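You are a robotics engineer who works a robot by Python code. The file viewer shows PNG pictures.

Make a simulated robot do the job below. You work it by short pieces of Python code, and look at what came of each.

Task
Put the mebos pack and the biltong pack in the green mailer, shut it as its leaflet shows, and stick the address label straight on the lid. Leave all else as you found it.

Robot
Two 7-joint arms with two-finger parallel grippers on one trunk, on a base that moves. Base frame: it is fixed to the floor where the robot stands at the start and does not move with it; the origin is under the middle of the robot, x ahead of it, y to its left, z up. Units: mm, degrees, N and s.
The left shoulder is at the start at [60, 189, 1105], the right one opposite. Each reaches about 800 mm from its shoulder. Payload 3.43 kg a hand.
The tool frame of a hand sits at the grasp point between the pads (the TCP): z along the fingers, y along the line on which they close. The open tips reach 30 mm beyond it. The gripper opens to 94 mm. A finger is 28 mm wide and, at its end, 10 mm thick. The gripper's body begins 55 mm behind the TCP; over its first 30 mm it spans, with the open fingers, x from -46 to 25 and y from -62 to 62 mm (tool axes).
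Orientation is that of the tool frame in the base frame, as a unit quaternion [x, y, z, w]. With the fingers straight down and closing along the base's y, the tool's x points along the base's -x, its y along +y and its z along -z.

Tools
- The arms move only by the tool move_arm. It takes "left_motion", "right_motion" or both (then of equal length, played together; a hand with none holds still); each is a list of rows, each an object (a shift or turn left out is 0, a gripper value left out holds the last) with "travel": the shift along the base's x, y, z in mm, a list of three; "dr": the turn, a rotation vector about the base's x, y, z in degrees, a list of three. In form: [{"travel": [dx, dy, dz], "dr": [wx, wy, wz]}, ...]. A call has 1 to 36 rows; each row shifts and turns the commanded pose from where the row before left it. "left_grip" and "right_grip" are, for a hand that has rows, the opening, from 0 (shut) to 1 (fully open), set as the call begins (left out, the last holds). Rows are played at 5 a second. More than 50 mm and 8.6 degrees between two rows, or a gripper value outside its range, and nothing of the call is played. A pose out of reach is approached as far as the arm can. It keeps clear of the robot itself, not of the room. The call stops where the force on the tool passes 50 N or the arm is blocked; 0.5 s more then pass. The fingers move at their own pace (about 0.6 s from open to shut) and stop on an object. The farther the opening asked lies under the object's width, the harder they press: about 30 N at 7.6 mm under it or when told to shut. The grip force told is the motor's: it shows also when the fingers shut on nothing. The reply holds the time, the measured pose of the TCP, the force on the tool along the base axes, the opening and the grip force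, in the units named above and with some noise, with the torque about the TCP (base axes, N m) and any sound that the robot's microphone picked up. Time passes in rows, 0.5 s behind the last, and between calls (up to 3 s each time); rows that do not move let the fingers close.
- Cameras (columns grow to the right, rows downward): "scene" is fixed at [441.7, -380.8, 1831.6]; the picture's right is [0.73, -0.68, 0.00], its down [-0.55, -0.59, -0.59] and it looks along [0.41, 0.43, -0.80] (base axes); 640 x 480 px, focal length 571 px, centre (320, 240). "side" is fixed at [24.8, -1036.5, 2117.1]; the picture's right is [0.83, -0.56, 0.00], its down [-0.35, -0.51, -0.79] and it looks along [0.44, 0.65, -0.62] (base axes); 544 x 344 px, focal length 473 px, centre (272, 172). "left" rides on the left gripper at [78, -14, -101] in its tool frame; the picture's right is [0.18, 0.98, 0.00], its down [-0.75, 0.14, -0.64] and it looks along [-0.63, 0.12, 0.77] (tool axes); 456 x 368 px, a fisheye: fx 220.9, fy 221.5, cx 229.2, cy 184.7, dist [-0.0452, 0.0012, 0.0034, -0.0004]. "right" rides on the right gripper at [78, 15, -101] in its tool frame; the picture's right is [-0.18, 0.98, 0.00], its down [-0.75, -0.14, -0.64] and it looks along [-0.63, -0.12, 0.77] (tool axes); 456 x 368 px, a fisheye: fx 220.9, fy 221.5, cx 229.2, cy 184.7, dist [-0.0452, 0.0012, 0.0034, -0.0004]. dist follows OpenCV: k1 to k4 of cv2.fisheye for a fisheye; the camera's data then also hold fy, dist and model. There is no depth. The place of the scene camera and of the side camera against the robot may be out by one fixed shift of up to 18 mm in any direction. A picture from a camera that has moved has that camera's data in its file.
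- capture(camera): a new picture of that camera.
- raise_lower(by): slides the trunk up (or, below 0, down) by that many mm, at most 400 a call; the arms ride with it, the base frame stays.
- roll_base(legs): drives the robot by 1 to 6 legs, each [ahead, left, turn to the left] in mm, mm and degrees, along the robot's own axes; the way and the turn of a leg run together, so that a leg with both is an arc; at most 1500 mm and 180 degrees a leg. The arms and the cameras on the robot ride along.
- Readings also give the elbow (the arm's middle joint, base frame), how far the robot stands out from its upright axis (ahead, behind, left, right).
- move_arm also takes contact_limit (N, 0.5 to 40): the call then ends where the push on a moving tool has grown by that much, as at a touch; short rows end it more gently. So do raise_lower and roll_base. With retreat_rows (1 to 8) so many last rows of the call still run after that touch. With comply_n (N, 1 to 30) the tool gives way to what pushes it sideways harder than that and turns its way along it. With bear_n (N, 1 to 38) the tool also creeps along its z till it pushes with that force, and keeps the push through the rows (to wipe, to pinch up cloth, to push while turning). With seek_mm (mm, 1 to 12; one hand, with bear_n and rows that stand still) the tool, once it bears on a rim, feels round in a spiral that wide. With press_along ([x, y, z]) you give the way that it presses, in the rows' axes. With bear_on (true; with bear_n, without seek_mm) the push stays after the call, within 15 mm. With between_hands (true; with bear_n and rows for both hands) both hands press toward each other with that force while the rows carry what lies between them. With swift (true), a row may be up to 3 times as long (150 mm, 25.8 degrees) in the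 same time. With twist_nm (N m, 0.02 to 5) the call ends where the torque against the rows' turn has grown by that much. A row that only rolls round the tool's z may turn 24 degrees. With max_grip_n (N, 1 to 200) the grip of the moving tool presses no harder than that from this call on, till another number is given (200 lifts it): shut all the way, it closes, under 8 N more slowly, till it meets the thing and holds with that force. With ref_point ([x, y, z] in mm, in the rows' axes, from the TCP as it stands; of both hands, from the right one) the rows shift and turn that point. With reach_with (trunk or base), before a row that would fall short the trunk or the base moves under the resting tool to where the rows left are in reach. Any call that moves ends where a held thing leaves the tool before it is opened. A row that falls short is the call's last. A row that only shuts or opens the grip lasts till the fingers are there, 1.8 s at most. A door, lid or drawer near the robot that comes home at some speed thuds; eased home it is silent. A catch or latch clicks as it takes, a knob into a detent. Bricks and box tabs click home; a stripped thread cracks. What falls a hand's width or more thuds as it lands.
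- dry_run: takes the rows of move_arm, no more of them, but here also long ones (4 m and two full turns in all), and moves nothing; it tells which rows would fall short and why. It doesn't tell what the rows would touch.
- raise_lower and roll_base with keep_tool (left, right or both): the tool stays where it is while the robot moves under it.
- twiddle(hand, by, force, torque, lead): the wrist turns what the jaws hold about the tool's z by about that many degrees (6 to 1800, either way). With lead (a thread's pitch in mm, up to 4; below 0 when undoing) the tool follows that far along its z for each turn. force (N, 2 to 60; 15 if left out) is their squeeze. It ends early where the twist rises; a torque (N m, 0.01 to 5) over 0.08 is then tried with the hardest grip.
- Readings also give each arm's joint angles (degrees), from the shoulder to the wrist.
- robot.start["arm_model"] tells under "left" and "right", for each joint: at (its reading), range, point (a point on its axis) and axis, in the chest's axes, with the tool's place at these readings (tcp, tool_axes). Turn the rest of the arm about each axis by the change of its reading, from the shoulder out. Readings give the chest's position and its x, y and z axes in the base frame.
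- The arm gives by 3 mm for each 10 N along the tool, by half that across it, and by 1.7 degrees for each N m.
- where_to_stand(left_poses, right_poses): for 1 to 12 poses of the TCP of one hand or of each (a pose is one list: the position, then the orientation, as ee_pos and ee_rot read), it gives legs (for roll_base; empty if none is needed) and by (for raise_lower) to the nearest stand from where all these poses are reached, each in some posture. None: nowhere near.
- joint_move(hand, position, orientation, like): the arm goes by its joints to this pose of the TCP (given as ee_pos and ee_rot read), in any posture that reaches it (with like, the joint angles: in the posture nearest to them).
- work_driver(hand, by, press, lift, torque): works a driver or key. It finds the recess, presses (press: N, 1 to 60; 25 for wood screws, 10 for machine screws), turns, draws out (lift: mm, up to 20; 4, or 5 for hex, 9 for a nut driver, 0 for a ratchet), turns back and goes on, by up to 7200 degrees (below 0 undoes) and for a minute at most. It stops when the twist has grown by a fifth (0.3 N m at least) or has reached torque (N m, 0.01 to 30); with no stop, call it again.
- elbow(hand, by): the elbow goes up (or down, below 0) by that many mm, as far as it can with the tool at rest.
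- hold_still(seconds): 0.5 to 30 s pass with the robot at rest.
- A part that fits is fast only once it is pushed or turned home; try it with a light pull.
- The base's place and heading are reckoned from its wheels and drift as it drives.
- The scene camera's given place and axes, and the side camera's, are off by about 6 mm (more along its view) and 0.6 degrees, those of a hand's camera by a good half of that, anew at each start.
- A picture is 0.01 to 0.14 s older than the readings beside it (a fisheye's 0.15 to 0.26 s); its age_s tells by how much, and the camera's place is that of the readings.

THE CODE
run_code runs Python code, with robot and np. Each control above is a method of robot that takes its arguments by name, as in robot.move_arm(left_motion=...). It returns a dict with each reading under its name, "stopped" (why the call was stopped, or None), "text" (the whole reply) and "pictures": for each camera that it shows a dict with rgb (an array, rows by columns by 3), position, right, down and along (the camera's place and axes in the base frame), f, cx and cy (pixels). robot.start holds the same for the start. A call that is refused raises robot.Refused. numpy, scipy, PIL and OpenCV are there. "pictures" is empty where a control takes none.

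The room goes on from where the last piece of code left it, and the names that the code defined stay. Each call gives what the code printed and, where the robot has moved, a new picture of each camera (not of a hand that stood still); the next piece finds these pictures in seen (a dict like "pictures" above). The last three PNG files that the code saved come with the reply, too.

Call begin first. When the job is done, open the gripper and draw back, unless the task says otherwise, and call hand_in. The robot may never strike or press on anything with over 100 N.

Request:
begin()

```text
The code runs in /workdir/runs/start0.
clock: 0.0
left_ee_pos: [460.0, 211.6, 1040.4]
left_ee_rot: [0.0, 1.0, 0.0, -0.001]
left_force: [0.0, -0.2, 0.3]
left_moment: [-0.03, -0.02, -0.01]
left_gripper_width: 94.2
left_gripper_force: 0.2
left_joint angles: [3.0, 17.2, 14.1, 94.0, 0.0, 54.7, -3.0]
left_elbow: [218.9, 198.0, 1375.3]
right_ee_pos: [392.9, -129.5, 1023.7]
right_ee_rot: [0.0, 1.0, 0.0, -0.002]
right_force: [-0.1, -0.7, -0.3]
right_moment: [0.01, 0.03, 0.05]
right_gripper_width: 93.9
right_gripper_force: 0.2
right_joint angles: [-10.1, 9.1, 14.0, 111.4, 0.0, 45.4, 10.1]
right_elbow: [180.6, -168.9, 1395.1]
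trunk travel left (down, up): [-677.0, 313.0]
robot x, y, heading: [1.2, 3.8, -0.0]
stands out: [507.0, 230.0, 272.0, 265.0]
chest position: [1.4, 0.3, 1105.8]
chest axes: [[1.0, 0.0, -0.0014], [0.0, 1.0, -0.0002], [0.0014, 0.0002, 1.0]]
at 0 s; pictures: scene, right, left, side
```

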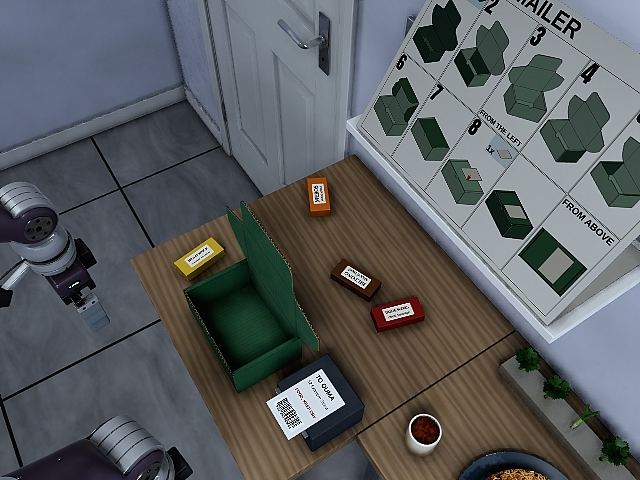

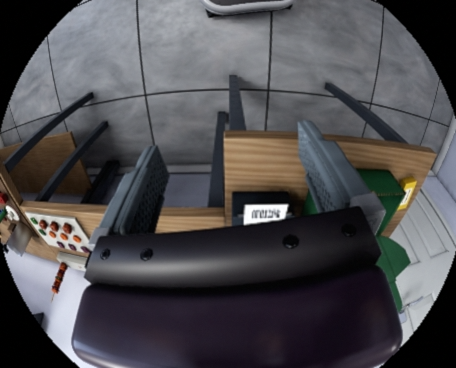

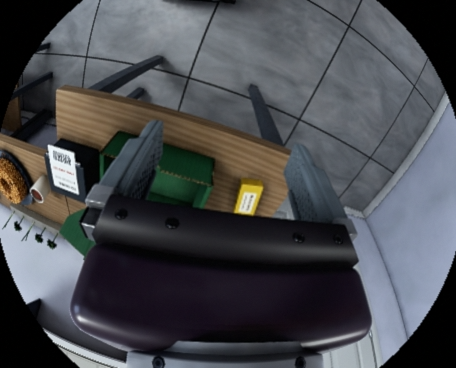

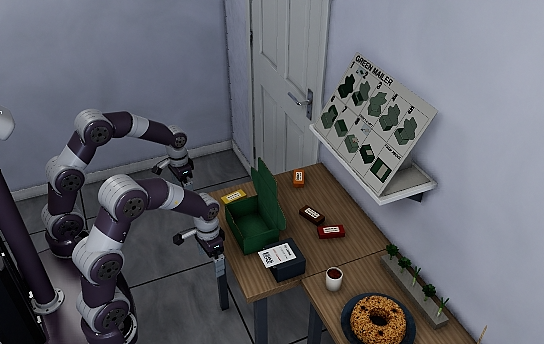

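```python
import numpy as np, cv2
from PIL import Image
print(robot.start.keys())
P=robot.start['pictures']
for k,v in P.items():
    print(k,{kk:vv for kk,vv in v.items() if kk!='rgb'}, v['rgb'].shape)
def crop(pic,x0,y0,x1,y1,s,name):
    im=Image.fromarray(pic['rgb'][y0:y1,x0:x1]).resize((int((x1-x0)*s),int((y1-y0)*s)),Image.LANCZOS); im.save(name)
crop(P['scene'],340,0,640,340,3.5,'a.png')
crop(P['scene'],150,160,450,470,3.5,'b.png')
crop(P['side'],200,40,460,300,4,'c.png')
print(robot.start['arm_model'])
```

```text
dict_keys(['stopped', 'text', 'clock', 'left_ee_pos', 'left_ee_rot', 'left_force', 'left_moment', 'left_gripper_width', 'left_gripper_force', 'left_joint angles', 'left_elbow', 'right_ee_pos', 'right_ee_rot', 'right_force', 'right_moment', 'right_gripper_width', 'right_gripper_force', 'right_joint angles', 'right_elbow', 'trunk travel left (down, up)', 'robot x, y, heading', 'stands out', 'chest position', 'chest axes', 'pictures', 'arm_model'])
scene {'position': array([ 441.7, -380.8, 1831.6]), 'right': array([ 0.7298, -0.6836,  0.    ]), 'down': array([-0.55  , -0.5871, -0.594 ]), 'along': array([ 0.4061,  0.4335, -0.8045]), 'f': 571.3, 'cx': 320.0, 'cy': 240.0, 'age_s': 0.035} (480, 640, 3)
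right {'position': array([ 316.3, -115.3, 1123.1]), 'right': array([ 0.1811,  0.9834, -0.0015]), 'down': array([ 0.7557, -0.1383,  0.6401]), 'along': array([ 0.6293, -0.1171, -0.7683]), 'f': 220.9, 'cx': 229.2, 'cy': 184.7, 'fy': 221.5, 'dist': array([-0.0452,  0.0012,  0.0034, -0.0004]), 'model': 'fisheye', 'age_s': 0.201} (368, 456, 3)
left {'position': array([ 383.3,  195.8, 1141.7]), 'right': array([-1.831e-01,  9.831e-01, -7.000e-04]), 'down': array([0.7554, 0.1411, 0.64  ]), 'along': array([ 0.6292,  0.1166, -0.7684]), 'f': 220.9, 'cx': 229.2, 'cy': 184.7, 'fy': 221.5, 'dist': array([-0.0452,  0.0012,  0.0034, -0.0004]), 'model': 'fisheye', 'age_s': 0.174} (368, 456, 3)
side {'position': array([   24.8, -1036.5,  2117.1]), 'right': array([ 0.8277, -0.5611,  0.    ]), 'down': array([-0.347 , -0.5119, -0.7858]), 'along': array([ 0.441 ,  0.6504, -0.6184]), 'f': 472.6, 'cx': 272.0, 'cy': 172.0, 'age_s': 0.02} (344, 544, 3)
{'left': {'at': [2.99, 17.16, 14.14, 93.98, 0.0, 54.69, -2.99], 'range': [[-129.0, 129.0], [-18.0, 155.0], [-26.0, 95.0], [2.0, 147.0], [-164.0, 164.0], [-115.0, 55.0], [-172.0, 172.0]], 'point': [[58.5, 188.6, -99.5], [58.4, 188.6, 0.5], [105.0, 191.0, 152.3], [216.8, 196.8, 270.1], [307.3, 201.6, 248.5], [457.4, 209.4, 142.5], [457.6, 209.4, 72.5]], 'axis': [[-0.0014, -0.0002, 1.0], [-0.0521, 0.9986, 0.0001], [-0.0521, 0.9986, 0.0001], [-0.0521, 0.9986, 0.0001], [-0.816, -0.0426, 0.5764], [-0.0521, 0.9986, 0.0002], [-0.0018, -0.0003, 1.0]], 'slides': [False, False, False, False, False, False, False], 'tcp': [457.8, 209.5, -62.5], 'tool_axes': [[-1.0, 0.0, -0.0018], [0.0, 1.0, 0.0003], [0.0018, 0.0003, -1.0]]}, 'right': {'at': [-10.13, 9.14, 14.02, 111.43, -0.01, 45.4, 10.12], 'range': [[-129.0, 129.0], [-18.0, 155.0], [-26.0, 95.0], [2.0, 147.0],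 [-164.0, 164.0], [-115.0, 55.0], [-172.0, 172.0]], 'point': [[58.5, -189.0, -99.6], [58.4, -189.1, 0.4], [83.0, -184.7, 157.2], [175.7, -168.1, 289.7], [260.4, -153.0, 253.8], [389.5, -129.9, 124.8], [389.6, -129.9, 54.8]], 'axis': [[0.0014, 0.0002, -1.0], [-0.1759, 0.9844, -0.0001], [-0.1759, 0.9844, -0.0001], [-0.1759, 0.9844, -0.0001], [0.7021, 0.1254, -0.701], [-0.176, 0.9844, -0.0002], [0.0018, 0.0002, -1.0]], 'slides': [False, False, False, False, False, False, False], 'tcp': [389.9, -129.9, -80.2], 'tool_axes': [[-1.0, -0.0002, -0.0018], [-0.0002, 1.0, 0.0002], [0.0018, 0.0002, -1.0]]}}
at 0 s; pictures: a.png, b.png, c.png
```

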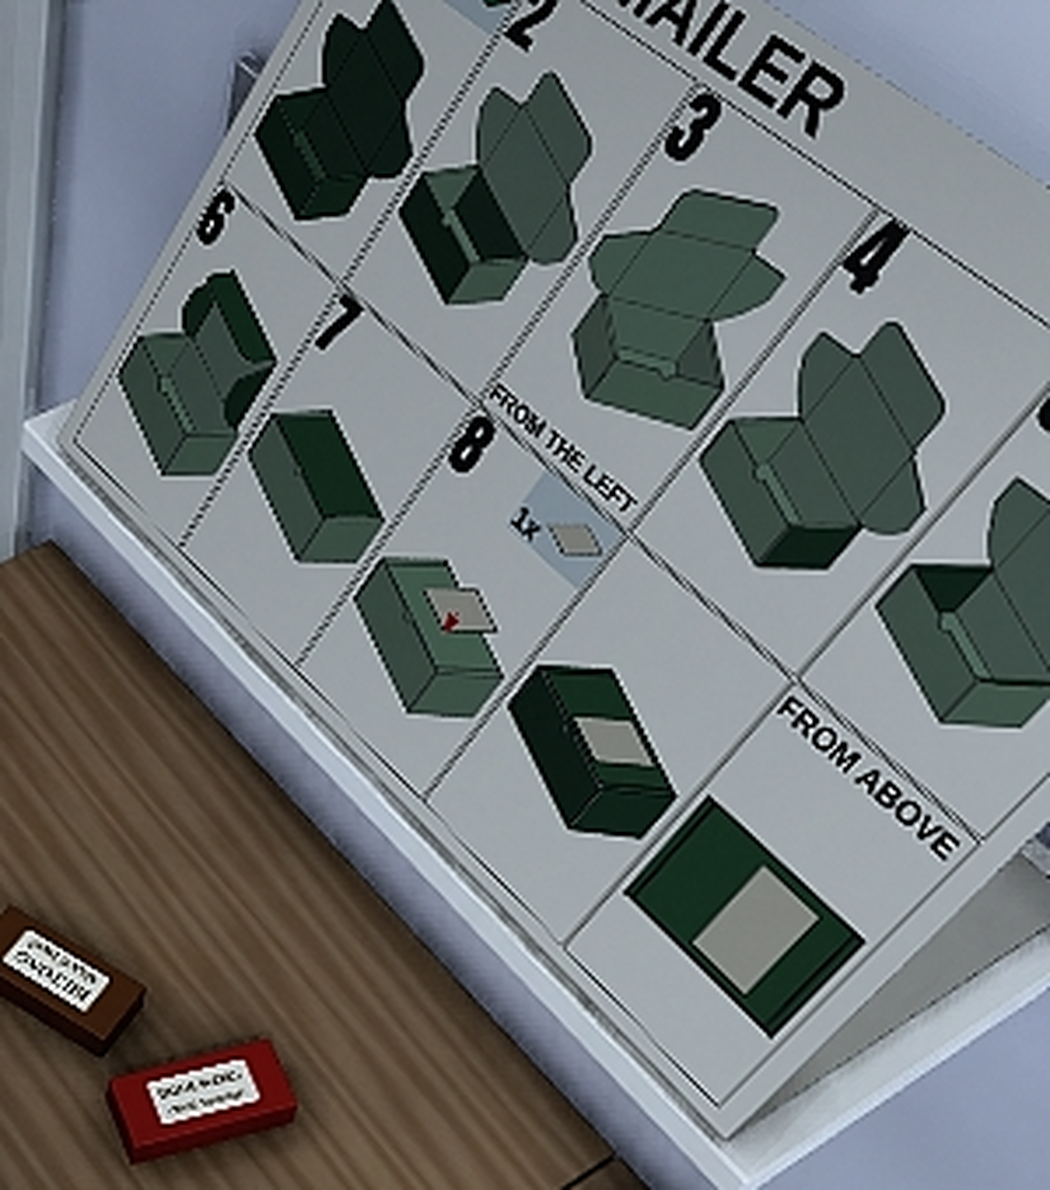

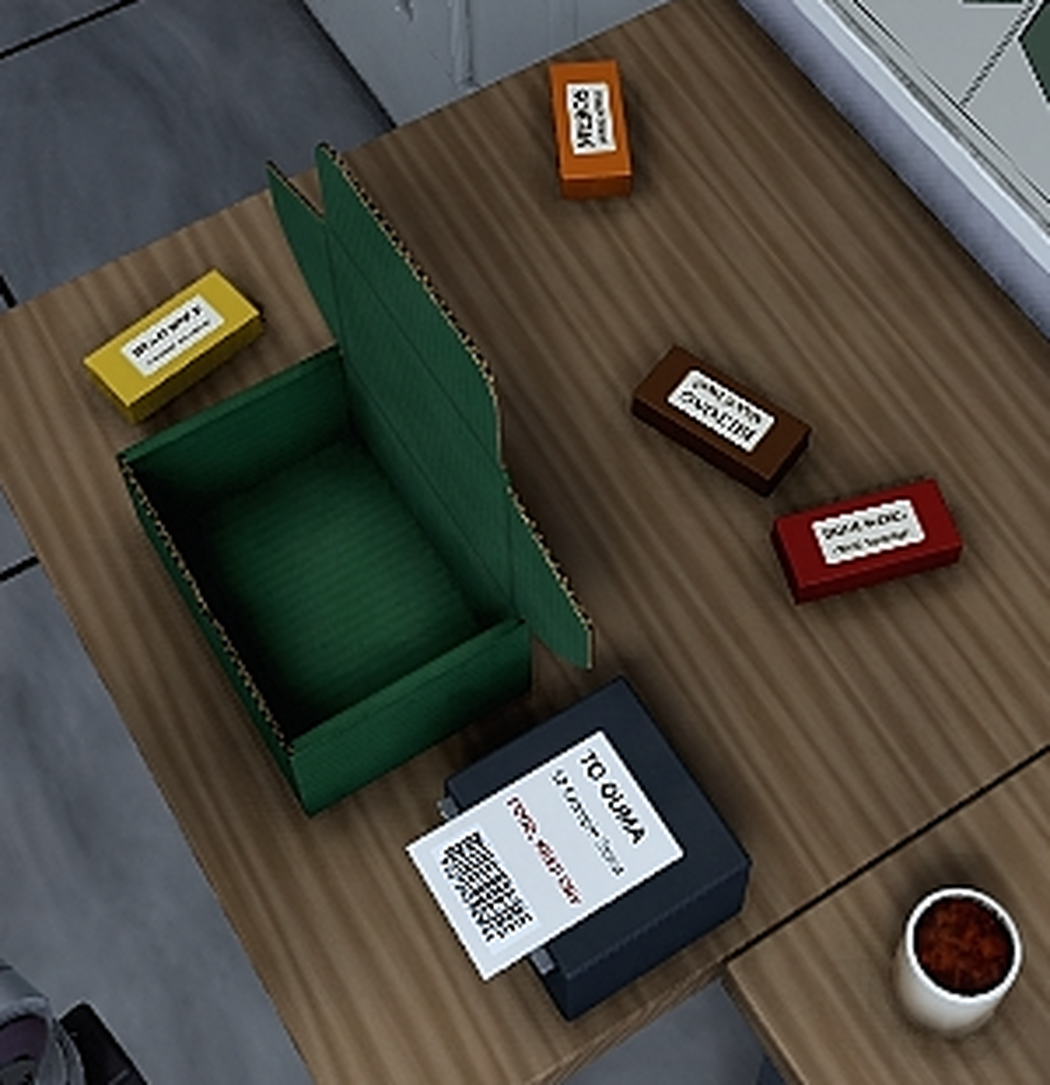

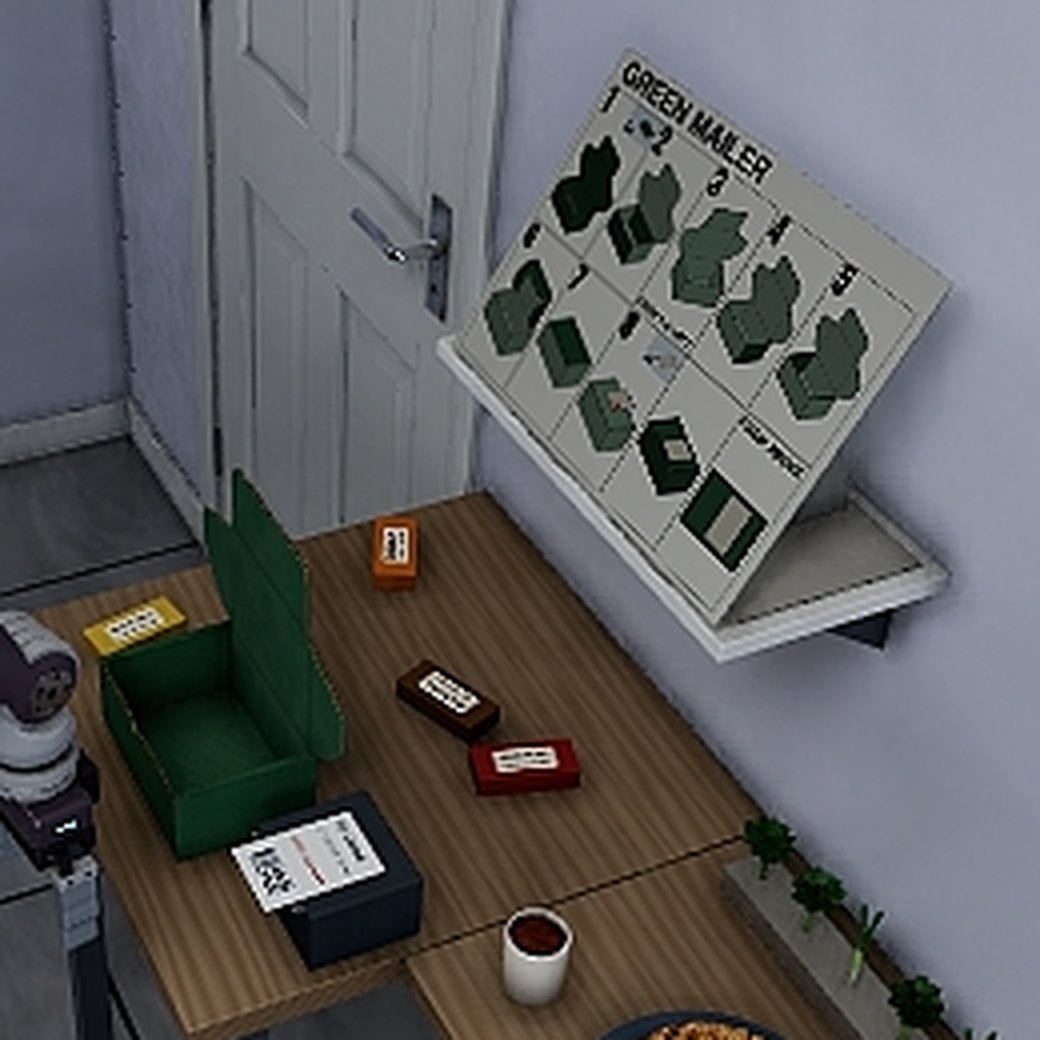

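```python
from scipy.spatial.transform import Rotation as Rot
def ray(pic,u,v):
    if pic.get('model')=='fisheye':
        K=np.array([[pic['f'],0,pic['cx']],[0,pic['fy'],pic['cy']],[0,0,1.]])
        x=(u-pic['cx'])/pic['f']; y=(v-pic['cy'])/pic['fy']
        td=np.hypot(x,y); th=td; k=pic['dist']
        for _ in range(20):
            fth=th*(1+k[0]*th**2+k[1]*th**4+k[2]*th**6+k[3]*th**8)-td
            d=1+3*k[0]*th**2+5*k[1]*th**4+7*k[2]*th**6+9*k[3]*th**8
            th-=fth/d
        s=np.sin(th)/max(td,1e-9)
        c=np.array([x*s,y*s,np.cos(th)])
    else:
        c=np.array([(u-pic['cx'])/pic['f'],(v-pic['cy'])/pic['f'],1.])
    d=c[0]*np.array(pic['right'])+c[1]*np.array(pic['down'])+c[2]*np.array(pic['along'])
    return np.array(pic['position'],float), d/np.linalg.norm(d)
def proj(pic,p):
    p=np.atleast_2d(np.array(p,float))-np.array(pic['position'])
    c=np.stack([p@np.array(pic['right']),p@np.array(pic['down']),p@np.array(pic['along'])],1)
    if pic.get('model')=='fisheye':
        r=np.hypot(c[:,0],c[:,1]); th=np.arctan2(r,c[:,2]); k=pic['dist']
        td=th*(1+k[0]*th**2+k[1]*th**4+k[2]*th**6+k[3]*th**8)
        s=td/np.maximum(r,1e-9)
        o=np.stack([pic['cx']+pic['f']*c[:,0]*s,pic['cy']+pic['fy']*c[:,1]*s],1)
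    else:
        o=np.stack([pic['cx']+pic['f']*c[:,0]/c[:,2],pic['cy']+pic['f']*c[:,1]/c[:,2]],1)
    return o
def onz(pic,u,v,z):
    o,d=ray(pic,u,v); return o+d*(z-o[2])/d[2]
def tri(*obs):
    A=np.zeros((3,3));b=np.zeros(3);rs=[]
    for pic,u,v in obs:
        o,d=ray(pic,u,v); M=np.eye(3)-np.outer(d,d); A+=M;b+=M@o; rs.append((o,M))
    p=np.linalg.solve(A,b)
    return p.round(1),[round(float(np.linalg.norm(M@(p-o))),1) for o,M in rs]
np.set_printoptions(suppress=True,precision=2)
S0=P['scene'];D0=P['side']
sb=lambda x,y:(S0,150+x/3.5-0.5,160+y/3.5-0.5)
sc=lambda x,y:(D0,200+x/4-0.5,40+y/4-0.5)
pts={'box FL top':(sb(121,458),sc(101,657)),'box FR top':(sb(291,750),sc(176,797)),'box FR bot':(sb(309,816),sc(181,858)),
'box BR top':(sb(527,622),sc(316,762)),'box BL top':(sb(340,347),sc(232,622)),
'tuck L top':(sb(322,145),sc(238,469)),'dust L top':(sb(270,162),sc(206,508)),
'mebos':(sb(590,118),sc(396,545)),'bilt':(sb(721,410),sc(447,690)),'red':(sb(866,530),sc(525,758)),'yellow':(sb(173,335),sc(135,623)),
'lab FL':(sb(407,849),sc(232,851)),'lab FR':(sb(486,979),sc(267,911)),'lab BR':(sb(683,853),sc(385,870)),'lab BL':(sb(602,731),sc(346,812)),
'prn FR bot':(sb(571,1020),sc(311,967)),'prn BR top':(sb(750,862),sc(421,875)),'prn BL top':(sb(622,677),sc(362,793)),
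'table BL':((S0,355,154),sc(484,491)),
'leaf BR':((S0,340+727/3.5,1137/3.5),sc(718,624)),'leaf BL':((S0,340+57/3.5,440/3.5),sc(455,345))}
for k,(a,b) in pts.items(): print(k,tri(a,b))
```

```text
box FL top (array([657.7, 244.2, 842.2]), [4.9, 4.9])
box FR top (array([619.2,  36.4, 842. ]), [4.7, 4.7])
box FR bot (array([616.8,  30.7, 765.6]), [5.7, 5.7])
box BR top (array([764.9,  16.5, 820.9]), [3.3, 3.3])
box BL top (array([804.3, 228.5, 827.5]), [4.5, 4.5])
tuck L top (array([ 800.5,  204. , 1041.2]), [4.2, 4.2])
dust L top (array([823.8, 304.5, 920.3]), [4.0, 4.0])
mebos (array([1087.9,  314.3,  745.2]), [1.3, 1.3])
bilt (array([964.5,  61.7, 775.5]), [1.2, 1.2])
red (array([969.7, -57.4, 772. ]), [1.9, 1.9])
yellow (array([752.1, 344.9, 768.6]), [4.9, 4.9])
lab FL (array([630.5, -42.7, 833.4]), [4.0, 4.0])
lab FR (array([ 616.3, -120.9,  836.7]), [4.3, 4.3])
lab BR (array([ 731.4, -140.4,  834.6]), [3.0, 3.0])
lab BL (array([746.2, -62. , 832. ]), [1.5, 1.5])
prn FR bot (array([ 645.7, -148.3,  768.2]), [3.3, 3.3])
prn BR top (array([ 750.3, -168.5,  842.3]), [2.6, 2.6])
prn BL top (array([778.7, -43.2, 821.9]), [1.3, 1.3])
table BL (array([1271.9,  370.2,  713.3]), [3.7, 3.7])
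leaf BR (array([ 892.8, -327.4, 1180.5]), [2.0, 2.0])
leaf BL (array([ 994.8,  118.3, 1157.3]), [0.1, 0.1])
at 0 s; pictures: none, as the robot has not moved
```

```python
def cap(c):
    r=robot.capture(camera=c); return r['pictures'][c]
def avg(c,n=4):
    ps=[cap(c) for _ in range(n)]
    p=dict(ps[-1]); p['rgb']=np.mean([q['rgb'].astype(float) for q in ps],0).round().astype(np.uint8); return p
SA=avg('scene',5); DA=avg('side',5)
# leaflet grid corners in the scene picture
f=lambda x,y:(340+x/3.5-.5,y/3.5-.5)
src=np.float32([f(74,440),f(718,1108),f(795,678),f(228,187)])
dst=np.float32([[20,900],[1620,900],[1300,500],[20,500]])
H=cv2.getPerspectiveTransform(src,dst)
out=cv2.warpPerspective(SA['rgb'],H,(1660,940),flags=cv2.INTER_CUBIC)
out=(255*(out/255.)**0.65).astype(np.uint8)
Image.fromarray(out).save('a.png')
```

```text
at 0 s; pictures: a.png
```

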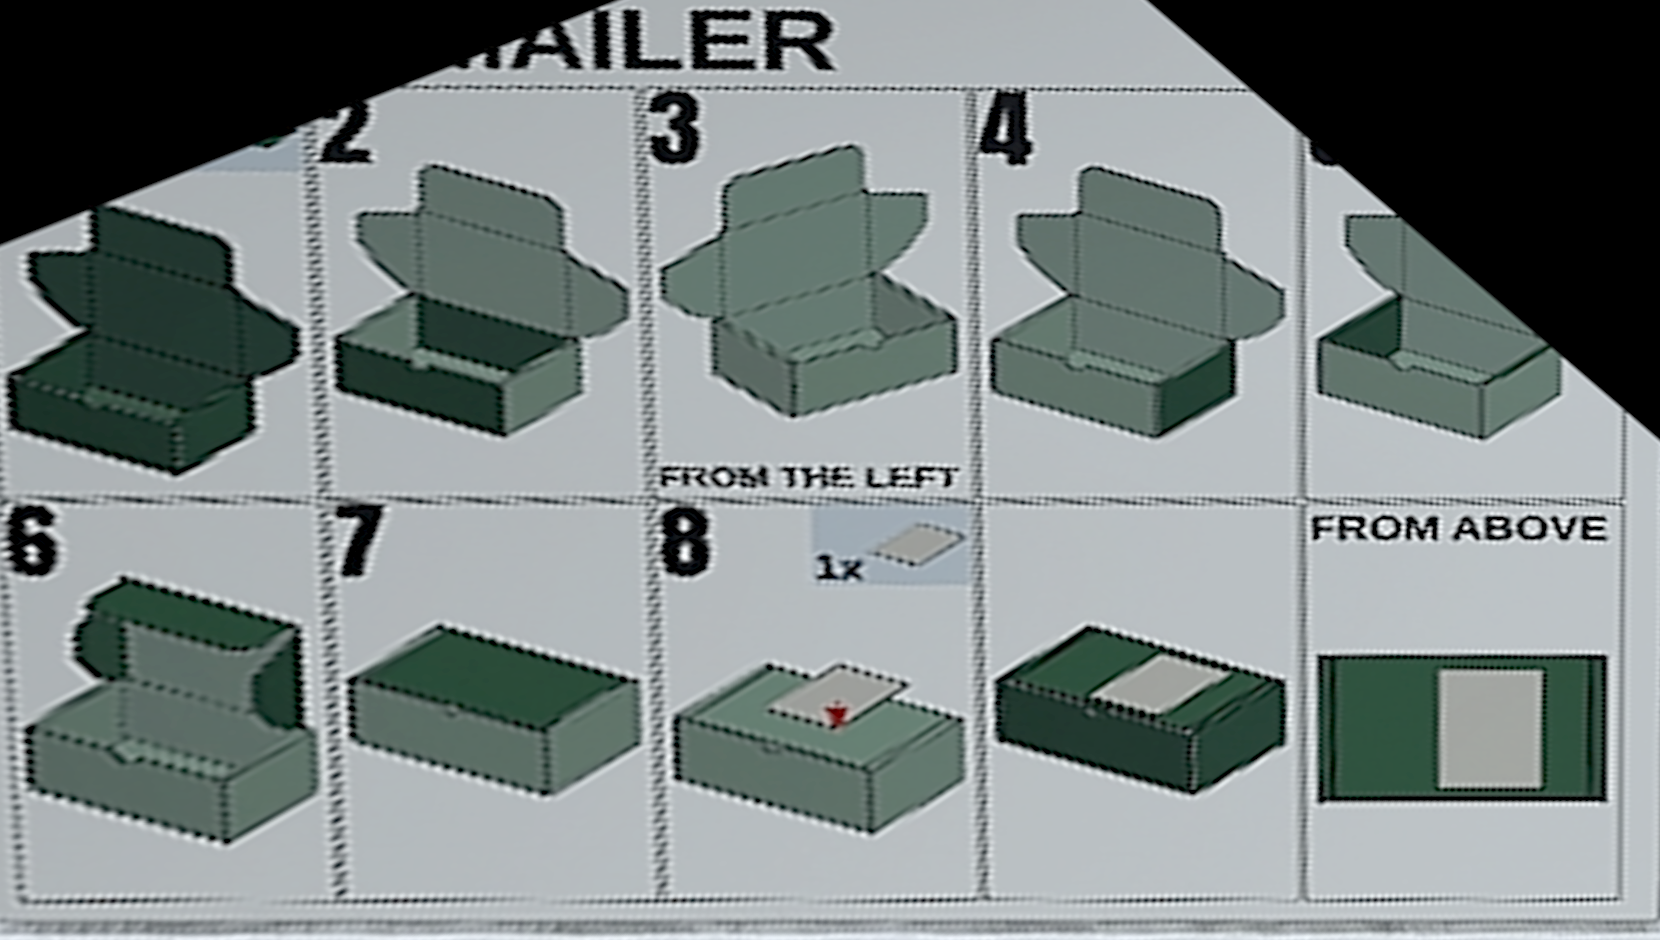

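```python
from scipy.optimize import least_squares
AM=robot.start['arm_model']
ST=dict(robot.start)
def upd(r):
    for k,v in r.items():
        if k!='pictures': ST[k]=v
    return r
def fk(hand,q,chest=None,allp=False):
    m=AM[hand]; R=np.eye(3); t=np.zeros(3); pts=[]
    for i in range(7):
        a=np.array(m['axis'][i]); a=a/np.linalg.norm(a); p=np.array(m['point'][i])
        pts.append(R@p+t)
        Ri=Rot.from_rotvec(a*np.radians(q[i]-m['at'][i])).as_matrix()
        t=R@(p-Ri@p)+t; R=R@Ri
    tcp=R@np.array(m['tcp'])+t; Rt=R@np.array(m['tool_axes']).T
    if chest is None: C=np.array(ST['chest axes']).T; c=np.array(ST['chest position'])
    else: c,C=chest
    if allp: return C@tcp+c, C@Rt, [C@p+c for p in pts]
    return C@tcp+c, C@Rt
def mkchest(x,y,z,h=0): return (np.array([x,y,z],float),Rot.from_euler('z',h,degrees=True).as_matrix())
def ik(hand,p,R,q0=None,chest=None,margin=2,w=0.02):
    rg=np.array(AM[hand]['range']); lo=rg[:,0]+margin; hi=rg[:,1]-margin
    if q0 is None: q0=ST[hand+'_joint angles']
    q0=np.clip(np.array(q0,float),lo+1e-3,hi-1e-3)
    def res(q):
        pp,RR=fk(hand,q,chest)
        return np.r_[pp-p,np.degrees(Rot.from_matrix(RR@R.T).as_rotvec())*3,w*(q-q0)]
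    s=least_squares(res,q0,bounds=(lo,hi),max_nfev=60)
    r=res(s.x); return s.x.round(1),round(float(np.linalg.norm(r[:3])),1),round(float(np.linalg.norm(r[3:6])/3),1)
def ikall(hand,p,R,chest=None,n=12):
    rg=np.array(AM[hand]['range']); rs=np.random.RandomState(0); out=[]
    for i in range(n):
        q0=rg[:,0]+(rg[:,1]-rg[:,0])*(0.15+0.7*rs.rand(7))
        q,ep,er=ik(hand,p,R,q0,chest)
        if ep<1 and er<0.5: out.append(q)
    return out
def pose(h): return np.array(ST[h+'_ee_pos'],float), Rot.from_quat(ST[h+'_ee_rot']).as_matrix()
def frame(z,x=None,y=None):
    z=np.array(z,float); z/=np.linalg.norm(z)
    if x is not None:
        x=np.array(x,float); x-=z*(x@z); x/=np.linalg.norm(x); y=np.cross(z,x)
    else:
        y=np.array(y,float); y-=z*(y@z); y/=np.linalg.norm(y); x=np.cross(y,z)
    return np.stack([x,y,z],1)
def RZ(a): return Rot.from_euler('z',a,degrees=True).as_matrix()
def RY(a): return Rot.from_euler('y',a,degrees=True).as_matrix()
def RX(a): return Rot.from_euler('x',a,degrees=True).as_matrix()
DOWN=frame([0,0,-1],x=[-1,0,0])
def rows_to(p0,R0,wps,step=30,astep=6,n=None):
    rows=[]
    for p,R in wps:
        p=p0 if p is None else np.array(p,float); R=R0 if R is None else R
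        d=p-p0; rv=np.degrees(Rot.from_matrix(R@R0.T).as_rotvec())
        k=n or max(1,int(np.ceil(np.linalg.norm(d)/step)),int(np.ceil(np.linalg.norm(rv)/astep)))
        rows+=[{'travel':(d/k).tolist(),'dr':(rv/k).tolist()} for _ in range(k)]
        p0,R0=p,R
    return rows
def show(r,hands=('left','right')):
    s='t=%.1f stopped=%s'%(r['clock'],r['stopped'])
    for h in hands:
        p,R=pose(h)
        s+='\n %s p=%s z=%s x=%s F=%s w=%.1f gf=%.1f q=%s'%(h,p,R[:,2].round(2),R[:,0].round(2),r.get(h+'_force'),r[h+'_gripper_width'],r[h+'_gripper_force'],r[h+'_joint angles'])
    for k in r:
        if 'sound' in k or 'heard' in k: s+='\n %s: %s'%(k,r[k])
    print(s)
LAST={}
def go(h,wps,grip=None,step=30,astep=6,quiet=False,**kw):
    if isinstance(wps,tuple): wps=[wps]
    p0,R0=pose(h); rows=rows_to(p0,R0,wps,step,astep)
    while rows:
        a={h+'_motion':rows[:36]}; rows=rows[36:]
        if grip is not None: a[h+'_grip']=grip
        r=upd(robot.move_arm(**a,**kw)); LAST.update(r['pictures'])
        if r['stopped']: break
    if not quiet: show(r,(h,))
    return r
def grip(h,g,n=3,**kw):
    r=upd(robot.move_arm(**{h+'_motion':[{'travel':[0,0,0]}]*n,h+'_grip':g},**kw)); LAST.update(r['pictures']); show(r,(h,)); return r
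def dry(h,wps,step=30,astep=6):
    if isinstance(wps,tuple): wps=[wps]
    p0,R0=pose(h); rows=rows_to(p0,R0,wps,1e4,170)
    r=robot.dry_run(**{h+'_motion':rows}); print(r['text'])
for h in ('left','right'):
    print(fk(h,ST[h+'_joint angles']),pose(h))
R=RY(-35)@DOWN
print(ik('left',np.array([600,180,1150.]),R))
dry('left',([600,180,1150],R))
```

```text
(array([ 459.06,  209.85, 1042.5 ]), array([[-1.,  0., -0.],
       [-0.,  1.,  0.],
       [ 0.,  0., -1.]])) (array([ 460. ,  211.6, 1040.4]), array([[-1.,  0., -0.],
       [ 0.,  1.,  0.],
       [ 0.,  0., -1.]]))
(array([ 391.54, -129.71, 1025.54]), array([[-1.,  0.,  0.],
       [ 0.,  1.,  0.],
       [-0.,  0., -1.]])) (array([ 392.9, -129.5, 1023.7]), array([[-1.,  0., -0.],
       [ 0.,  1.,  0.],
       [ 0.,  0., -1.]]))
(array([-1.2, 18.9,  9.5, 82.1, -1.2, 34.6,  2. ]), 0.0, 0.0)
every row is in reach
at 0 s; pictures: scene, side
```

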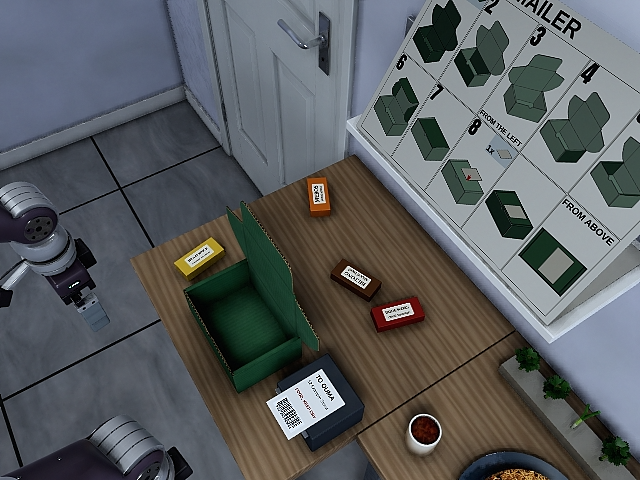

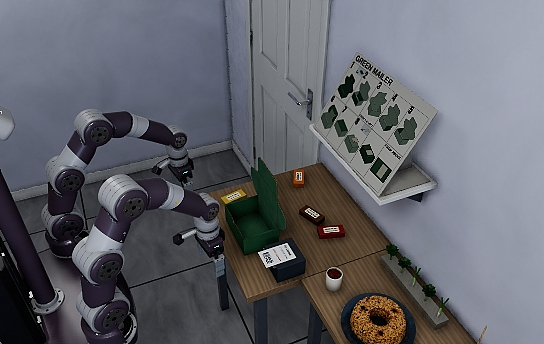

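```python
go('left',([560,260,1040],RZ(-25)@RY(-28)@DOWN))
go('right',([540,-110,1000],RZ(15)@RY(-30)@DOWN))
V={}
V['L1']=avg('left',3); V['R1']=avg('right',3)
def big(pic,name,s=3,box=None,g=0.75):
    im=pic['rgb']
    if box: im=im[box[1]:box[3],box[0]:box[2]]
    im=(255*(im/255.)**g).astype(np.uint8)
    Image.fromarray(im).resize((int(im.shape[1]*s),int(im.shape[0]*s)),Image.BICUBIC).save(name)
big(V['L1'],'a.png',3,(0,0,456,260)); big(V['R1'],'b.png',3,(0,0,456,260))
```

```text
t=2.5 stopped=None
 left p=[ 559.4  256.7 1041.9] z=[ 0.43 -0.2  -0.88] x=[-0.8   0.37 -0.47] F=[-0.4, -0.1, -0.4] w=94.2 gf=0.1 q=[14.8, 21.0, 18.6, 86.3, 31.2, 35.8, -62.4]
t=4.3 stopped=None
 right p=[ 540.8 -109.2  999.1] z=[ 0.49  0.13 -0.86] x=[-0.84 -0.22 -0.5 ] F=[-0.5, 0.1, 0.5] w=93.9 gf=0.1 q=[-7.8, 18.3, 20.8, 99.4, 17.8, 11.9, -23.7]
at 4 s; pictures: scene, right, left, side, a.png, b.png
```

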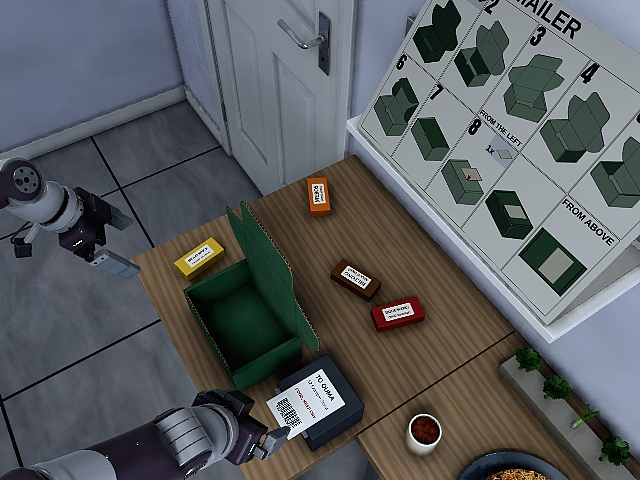

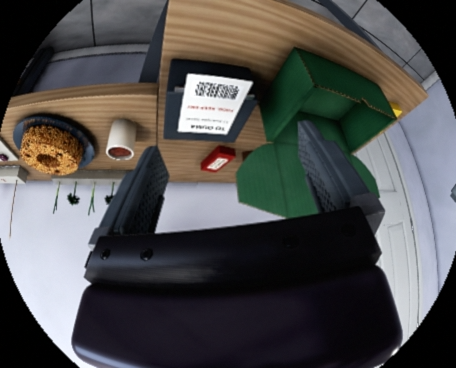

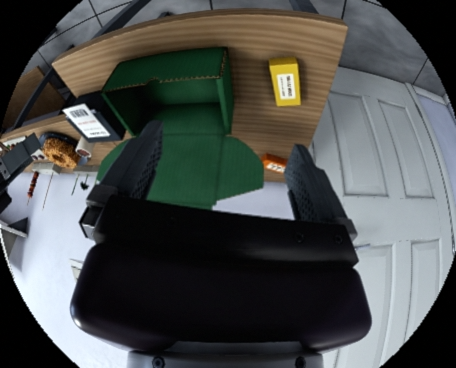

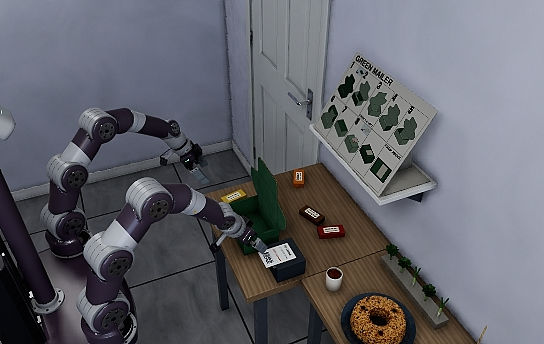

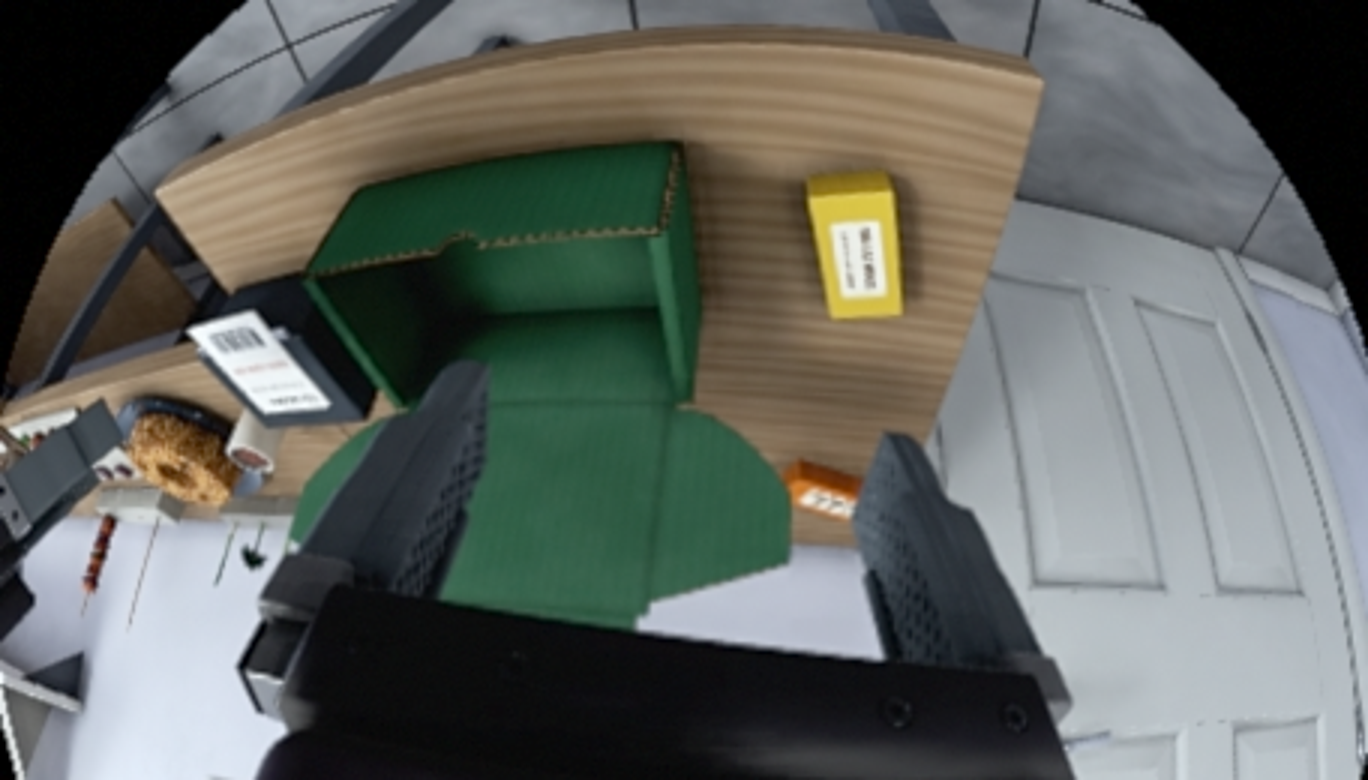

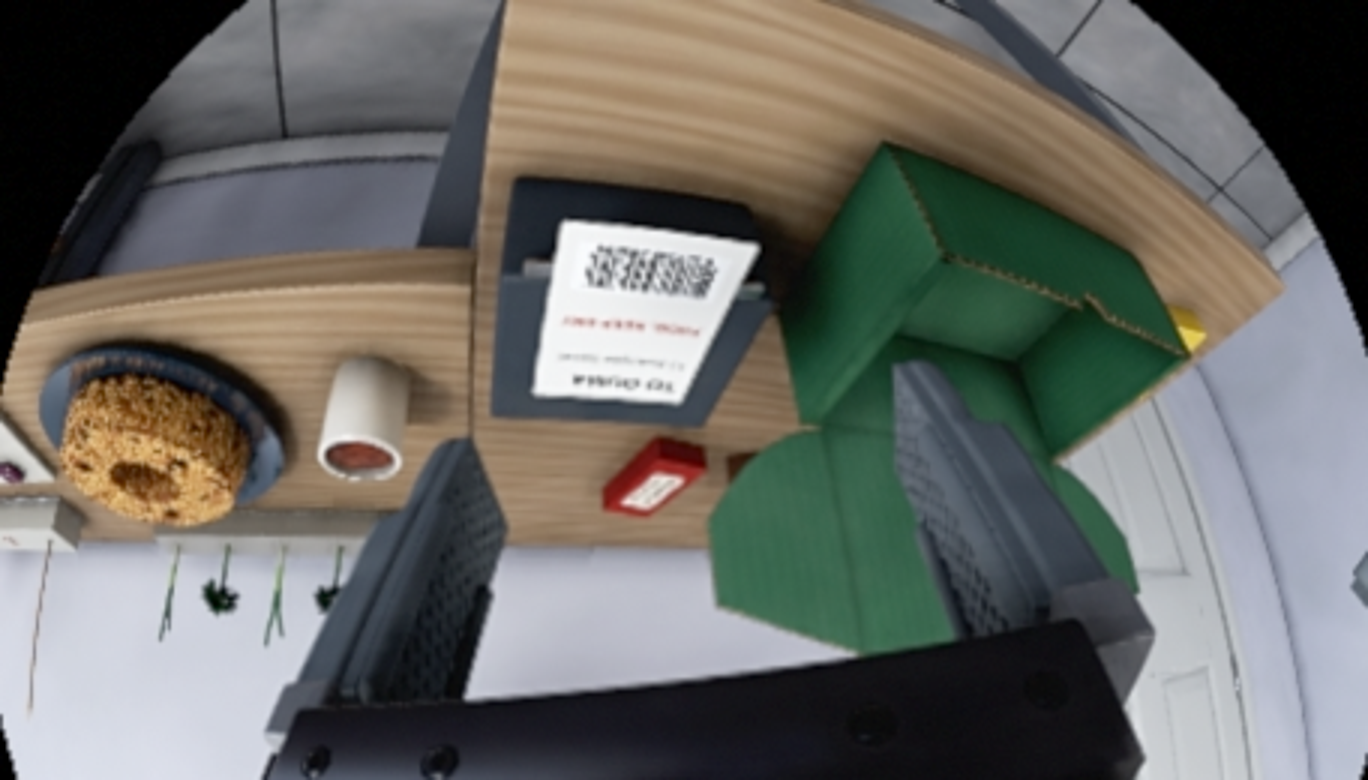

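```python
h3=lambda x,y:((x+.5)/3-.5,(y+.5)/3-.5)
sB=lambda x,y:(150+(x+.5)/3.5-.5,160+(y+.5)/3.5-.5)
sC=lambda x,y:(200+(x+.5)/4-.5,40+(y+.5)/4-.5)
V['S']=S0;V['D']=D0
OBS={
'FLt':{'S':sB(121,458),'D':sC(101,657),'L1':h3(664,233),'R1':h3(1188,354)},
'FRt':{'S':sB(291,750),'D':sC(176,797),'L1':h3(306,277),'R1':h3(945,259)},
'FRb':{'S':sB(309,816),'D':sC(181,858),'L1':h3(358,188),'R1':h3(886,143)},
'BRt':{'S':sB(527,622),'D':sC(316,762),'L1':h3(401,405),'R1':h3(808,425)},
'BLt':{'S':sB(338,345),'D':sC(231,621),'L1':h3(692,399)},
'dustLtop':{'S':sB(270,162),'D':sC(206,508),'L1':h3(789,563)},
'dustRtop':{'S':sB(592,627),'R1':h3(716,603)},
'lidL':{'S':sB(324,216),'L1':h3(650,602)},
'lidR':{'S':sB(505,481),'R1':h3(858,655)},
'tuckL':{'S':sB(322,145),'D':sC(238,469)},
'labFL':{'S':sB(407,849),'D':sC(232,851),'L1':h3(252,311),'R1':h3(761,243)},
'labFR':{'S':sB(486,979),'D':sC(267,911),'L1':h3(188,330),'R1':h3(562,221)},
'labBR':{'S':sB(683,853),'D':sC(385,870),'L1':h3(265,413),'R1':h3(534,394)},
'labBL':{'S':sB(602,731),'D':sC(346,812),'L1':h3(331,405),'R1':h3(681,404)},
'prFRb':{'S':sB(571,1020),'D':sC(311,967),'R1':h3(515,178)},
'prBRt':{'S':sB(750,862),'D':sC(421,875),'R1':h3(492,415)},
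'prBLt':{'S':sB(622,677),'D':sC(362,793),'R1':h3(702,426)},
'tabFL':{'S':(131,256),'L1':h3(1042,79),'R1':h3(1284,290)},
'tabFR':{'D':sC(193,1031),'L1':h3(157,193)},
'yellow':{'S':sB(173,335),'D':sC(135,623),'L1':h3(859,259)},
'red':{'S':sB(866,530),'D':sC(525,758),'R1':h3(652,491)},
'mebos':{'S':sB(590,118),'D':sC(396,545)},
'bilt':{'S':sB(721,410),'D':sC(447,690)},
'tabBL':{'S':(355,154),'D':sC(484,491)},
}
CAL={'S':np.zeros(6),'D':np.zeros(6),'L':np.zeros(6),'R':np.zeros(6)}
def corr(pic,c):
    # c: shift and turn in the camera's own axes
    M=np.stack([pic['right'],pic['down'],pic['along']],1).astype(float)
    u,_,vt=np.linalg.svd(M); M=u@vt
    M2=M@Rot.from_rotvec(np.radians(c[3:])).as_matrix()
    q=dict(pic); q['position']=np.array(pic['position'])+M@c[:3]; q['right'],q['down'],q['along']=M2.T
    return q
def bundle(OBS):
    names=list(OBS); cams=list(CAL)
    x0=np.r_[np.zeros(24),np.concatenate([tri(*[(V[c],*uv) for c,uv in OBS[n].items()])[0] for n in names])]
    def res(x):
        r=[]
        C={k:corr(v,x[6*cams.index(k[0]):6*cams.index(k[0])+6]) for k,v in V.items()}
        for i,n in enumerate(names):
            p=x[24+3*i:27+3*i]
            for c,uv in OBS[n].items(): r+=list((proj(C[c],p)[0]-uv)/0.7)
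        for i,c in enumerate(cams):
            s=[10,10,12,.5,.5,.5] if c in 'SD' else [2,2,2.5,.3,.3,.3]
            r+=list(x[6*i:6*i+6]/s)
        return np.array(r)
    s=least_squares(res,x0,loss='soft_l1')
    for i,c in enumerate(cams): CAL[c]=s.x[6*i:6*i+6]; print(c,CAL[c])
    PT={n:s.x[24+3*i:27+3*i] for i,n in enumerate(names)}
    for n in names: print(n,PT[n].round(1),{c:round(float(np.linalg.norm(proj(corr(V[c],CAL[c[0]]),PT[n])[0]-uv)),1) for c,uv in OBS[n].items()})
    return PT
PT=bundle(OBS)
```

```text
S [-2.38 11.77 12.24 -1.06 -0.35 -0.11]
D [-8.51  2.86 -2.85 -0.34 -0.34  0.1 ]
L [ 0.09  1.38 -3.61 -0.18 -0.23 -0.  ]
R [-0.7  -0.66  4.23  0.05 -0.02 -0.05]
FLt [624.5 211.  860.1] {'S': 0.6, 'D': 0.6, 'L1': 1.4, 'R1': 1.0}
FRt [588.1  11.  861.8] {'S': 0.0, 'D': 0.1, 'L1': 0.2, 'R1': 0.2}
FRb [586.1   9.1 780. ] {'S': 0.6, 'D': 0.6, 'L1': 0.3, 'R1': 0.0}
BRt [722.3 -15.3 859.5] {'S': 0.5, 'D': 1.6, 'L1': 0.4, 'R1': 1.4}
BLt [758.3 187.1 860. ] {'S': 0.1, 'D': 0.3, 'L1': 0.1}
dustLtop [771.7 246.2 962.6] {'S': 0.3, 'D': 0.4, 'L1': 0.4}
dustRtop [712.4 -77.4 961. ] {'S': 0.1, 'R1': 0.1}
lidL [758.4 176.1 989.7] {'S': 0.9, 'L1': 0.6}
lidR [725.3  -5.8 988.9] {'S': 1.1, 'R1': 1.3}
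tuckL [ 752.8  155.3 1073.5] {'S': 0.0, 'D': 0.0}
labFL [599.2 -63.5 851.8] {'S': 0.6, 'D': 0.3, 'L1': 0.4, 'R1': 0.6}
labFR [ 587.  -138.9  852.2] {'S': 0.3, 'D': 0.1, 'L1': 0.1, 'R1': 0.2}
labBR [ 697.6 -158.8  853.7] {'S': 0.2, 'D': 0.2, 'L1': 0.1, 'R1': 0.1}
labBL [711.4 -84.5 853.3] {'S': 0.4, 'D': 0.6, 'L1': 0.4, 'R1': 0.6}
prFRb [ 615.6 -165.   782.1] {'S': 0.1, 'D': 0.4, 'R1': 0.2}
prBRt [ 718.9 -183.6  851.2] {'S': 0.1, 'D': 0.9, 'R1': 0.3}
prBLt [739.7 -69.6 850.5] {'S': 0.2, 'D': 0.8, 'R1': 0.1}
tabFL [601.2 408.8 773.6] {'S': 3.0, 'L1': 0.6, 'R1': 0.0}
tabFR [ 498.2 -157.6  773.7] {'D': 0.0, 'L1': 0.0}
yellow [708.2 295.9 802.6] {'S': 0.1, 'D': 0.3, 'L1': 0.0}
red [919.2 -84.3 802.3] {'S': 0.5, 'D': 0.6, 'R1': 0.4}
mebos [1011.7  248.9  802. ] {'S': 0.1, 'D': 0.3}
bilt [911.9  27.1 809.2] {'S': 0.1, 'D': 0.1}
tabBL [1179.7  296.8  775.7] {'S': 0.2, 'D': 0.5}
at 4 s; pictures: none, as the robot has not moved
```

```python
SC=corr(SA,CAL['S']); DC=corr(DA,CAL['D'])
HB=np.degrees(np.arctan2(-(PT['FLt']-PT['FRt'])[0],(PT['FLt']-PT['FRt'])[1])); OB=(PT['FLt']+PT['FRt'])/2; OB[2]=0
print(HB,OB)
def toB(p): return RZ(-HB)@(np.array(p,float)-OB)
def B(u,v,z): return OB+RZ(HB)@np.array([u,v,z],float)
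for n in PT: print(n,toB(PT[n]).round(1))
fa=lambda x,y:(340+(x+.5)/3.5-.5,(y+.5)/3.5-.5)
for n,a,b in [('shelfFL',fa(25,420),sC(439,340)),('shelfFR',fa(748,1178),sC(721,652)),('leafBR',fa(727,1137),sC(718,624)),('lab8',fa(574,540),sC(660,358)),('n3',fa(692,128),sC(718,183)),('n4',fa(870,260),sC(779,230))]:
    p,e=tri((SC,*a),(DC,*b)); print(n,p,toB(p).round(0),e)
for n,c in {'mebos':[(549,64),(615,61),(632,174),(562,179)],'bilt':[(676,346),(810,428),(769,481),(632,398)],'red':[(774,521),(933,479),(962,537),(797,586)]}.items():
    q=np.array([onz(SC,*sB(*k),802) for k in c]); print(n,q.mean(0),toB(q.mean(0)),[(round(np.linalg.norm(q[i]-q[i-1]),1),round(np.degrees(np.arctan2(*(q[i]-q[i-1])[[1,0]])),1)) for i in range(4)])
big(P['right'],'a.png',3,(0,0,456,260),0.6); big(P['left'],'b.png',3,(0,0,456,260),0.6); big(DA,'c.png',3,(0,60,400,344),0.6)
for z in (0,100,200,300): print(z,onz(P['right'],250,14,z),onz(P['right'],207,12,z),onz(P['right'],291,6,z))
for uv in [(234,76),(222,112),(328,85)]: p=onz(P['right'],*uv,0); print(p,toB(p))
```

```text
-10.323467604999141 [606.27 111.01   0.  ]
FLt [  0.  101.6 860.1]
FRt [   0.  -101.6  861.8]
FRb [  -1.6 -103.9  780. ]
BRt [ 136.8 -103.4  859.5]
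BLt [135.9 102.1 860. ]
dustLtop [138.5 162.6 962.6]
dustRtop [ 138.2 -166.4  961. ]
lidL [138.   91.3 989.7]
lidR [138.  -93.6 988.9]
tuckL [ 136.2   69.8 1073.5]
labFL [  24.4 -173.   851.8]
labFR [  25.9 -249.3  852.2]
labBR [ 138.2 -249.1  853.7]
labBL [ 138.4 -173.5  853.3]
prFRb [  58.7 -269.8  782.1]
prBRt [ 163.6 -269.6  851.2]
prBLt [ 163.6 -153.8  850.5]
tabFL [-58.3 292.1 773.6]
tabFR [ -58.2 -283.6  773.7]
yellow [ 67.1 200.2 802.6]
red [ 342.9 -136.1  802.3]
mebos [374.2 208.3 802. ]
bilt [315.7 -27.8 809.2]
tabBL [530.9 285.5 775.7]
shelfFL [ 934.8   95.6 1180.1] [ 326.   44. 1180.] [0.5, 0.5]
shelfFR [ 860.6 -346.2 1167.7] [ 332. -404. 1168.] [0.5, 0.5]
leafBR [ 862.5 -333.9 1183.1] [ 332. -392. 1183.] [2.9, 2.9]
lab8 [ 937.1 -172.1 1304.4] [ 376. -219. 1304.] [0.8, 0.8]
n3 [1024.3 -124.7 1406.6] [ 454. -157. 1407.] [2.7, 2.7]
n4 [1012.  -201.9 1404.3] [ 455. -235. 1404.] [3.4, 3.4]
mebos [1010.99  249.11  802.  ] [373.43 208.39 802.  ] [(np.float64(99.1), np.float64(52.8)), (np.float64(44.5), np.float64(-39.6)), (np.float64(97.7), np.float64(-126.7)), (np.float64(45.3), np.float64(142.2))]
bilt [913.92  28.85 802.  ] [317.4 -25.7 802. ] [(np.float64(46.0), np.float64(11.0)), (np.float64(97.1), np.float64(-79.7)), (np.float64(44.2), np.float64(-168.8)), (np.float64(97.2), np.float64(101.4))]
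red [919.2  -83.72 802.  ] [ 342.76 -135.5   802.  ] [(np.float64(42.6), np.float64(61.8)), (np.float64(97.5), np.float64(-26.6)), (np.float64(40.0), np.float64(-114.1)), (np.float64(100.5), np.float64(154.9))]
0 [223.04   0.27   0.  ] [ 174.81 -197.64    0.  ] [191.22 208.68   0.  ]
100 [231.34 -10.02 100.  ] [ 187.41 -190.31  100.  ] [202.36 179.83 100.  ]
200 [239.65 -20.31 200.  ] [ 200.   -182.98  200.  ] [213.5  150.98 200.  ]
300 [247.95 -30.6  300.  ] [ 212.6  -175.64  300.  ] [224.63 122.14 300.  ]
[ 542.37 -134.07    0.  ] [ -18.94 -252.56    0.  ]
[ 730.66 -232.65    0.  ] [ 183.97 -315.81    0.  ]
[640.68 369.62   0.  ] [-12.49 260.59   0.  ]
at 4 s; pictures: a.png, b.png, c.png
```

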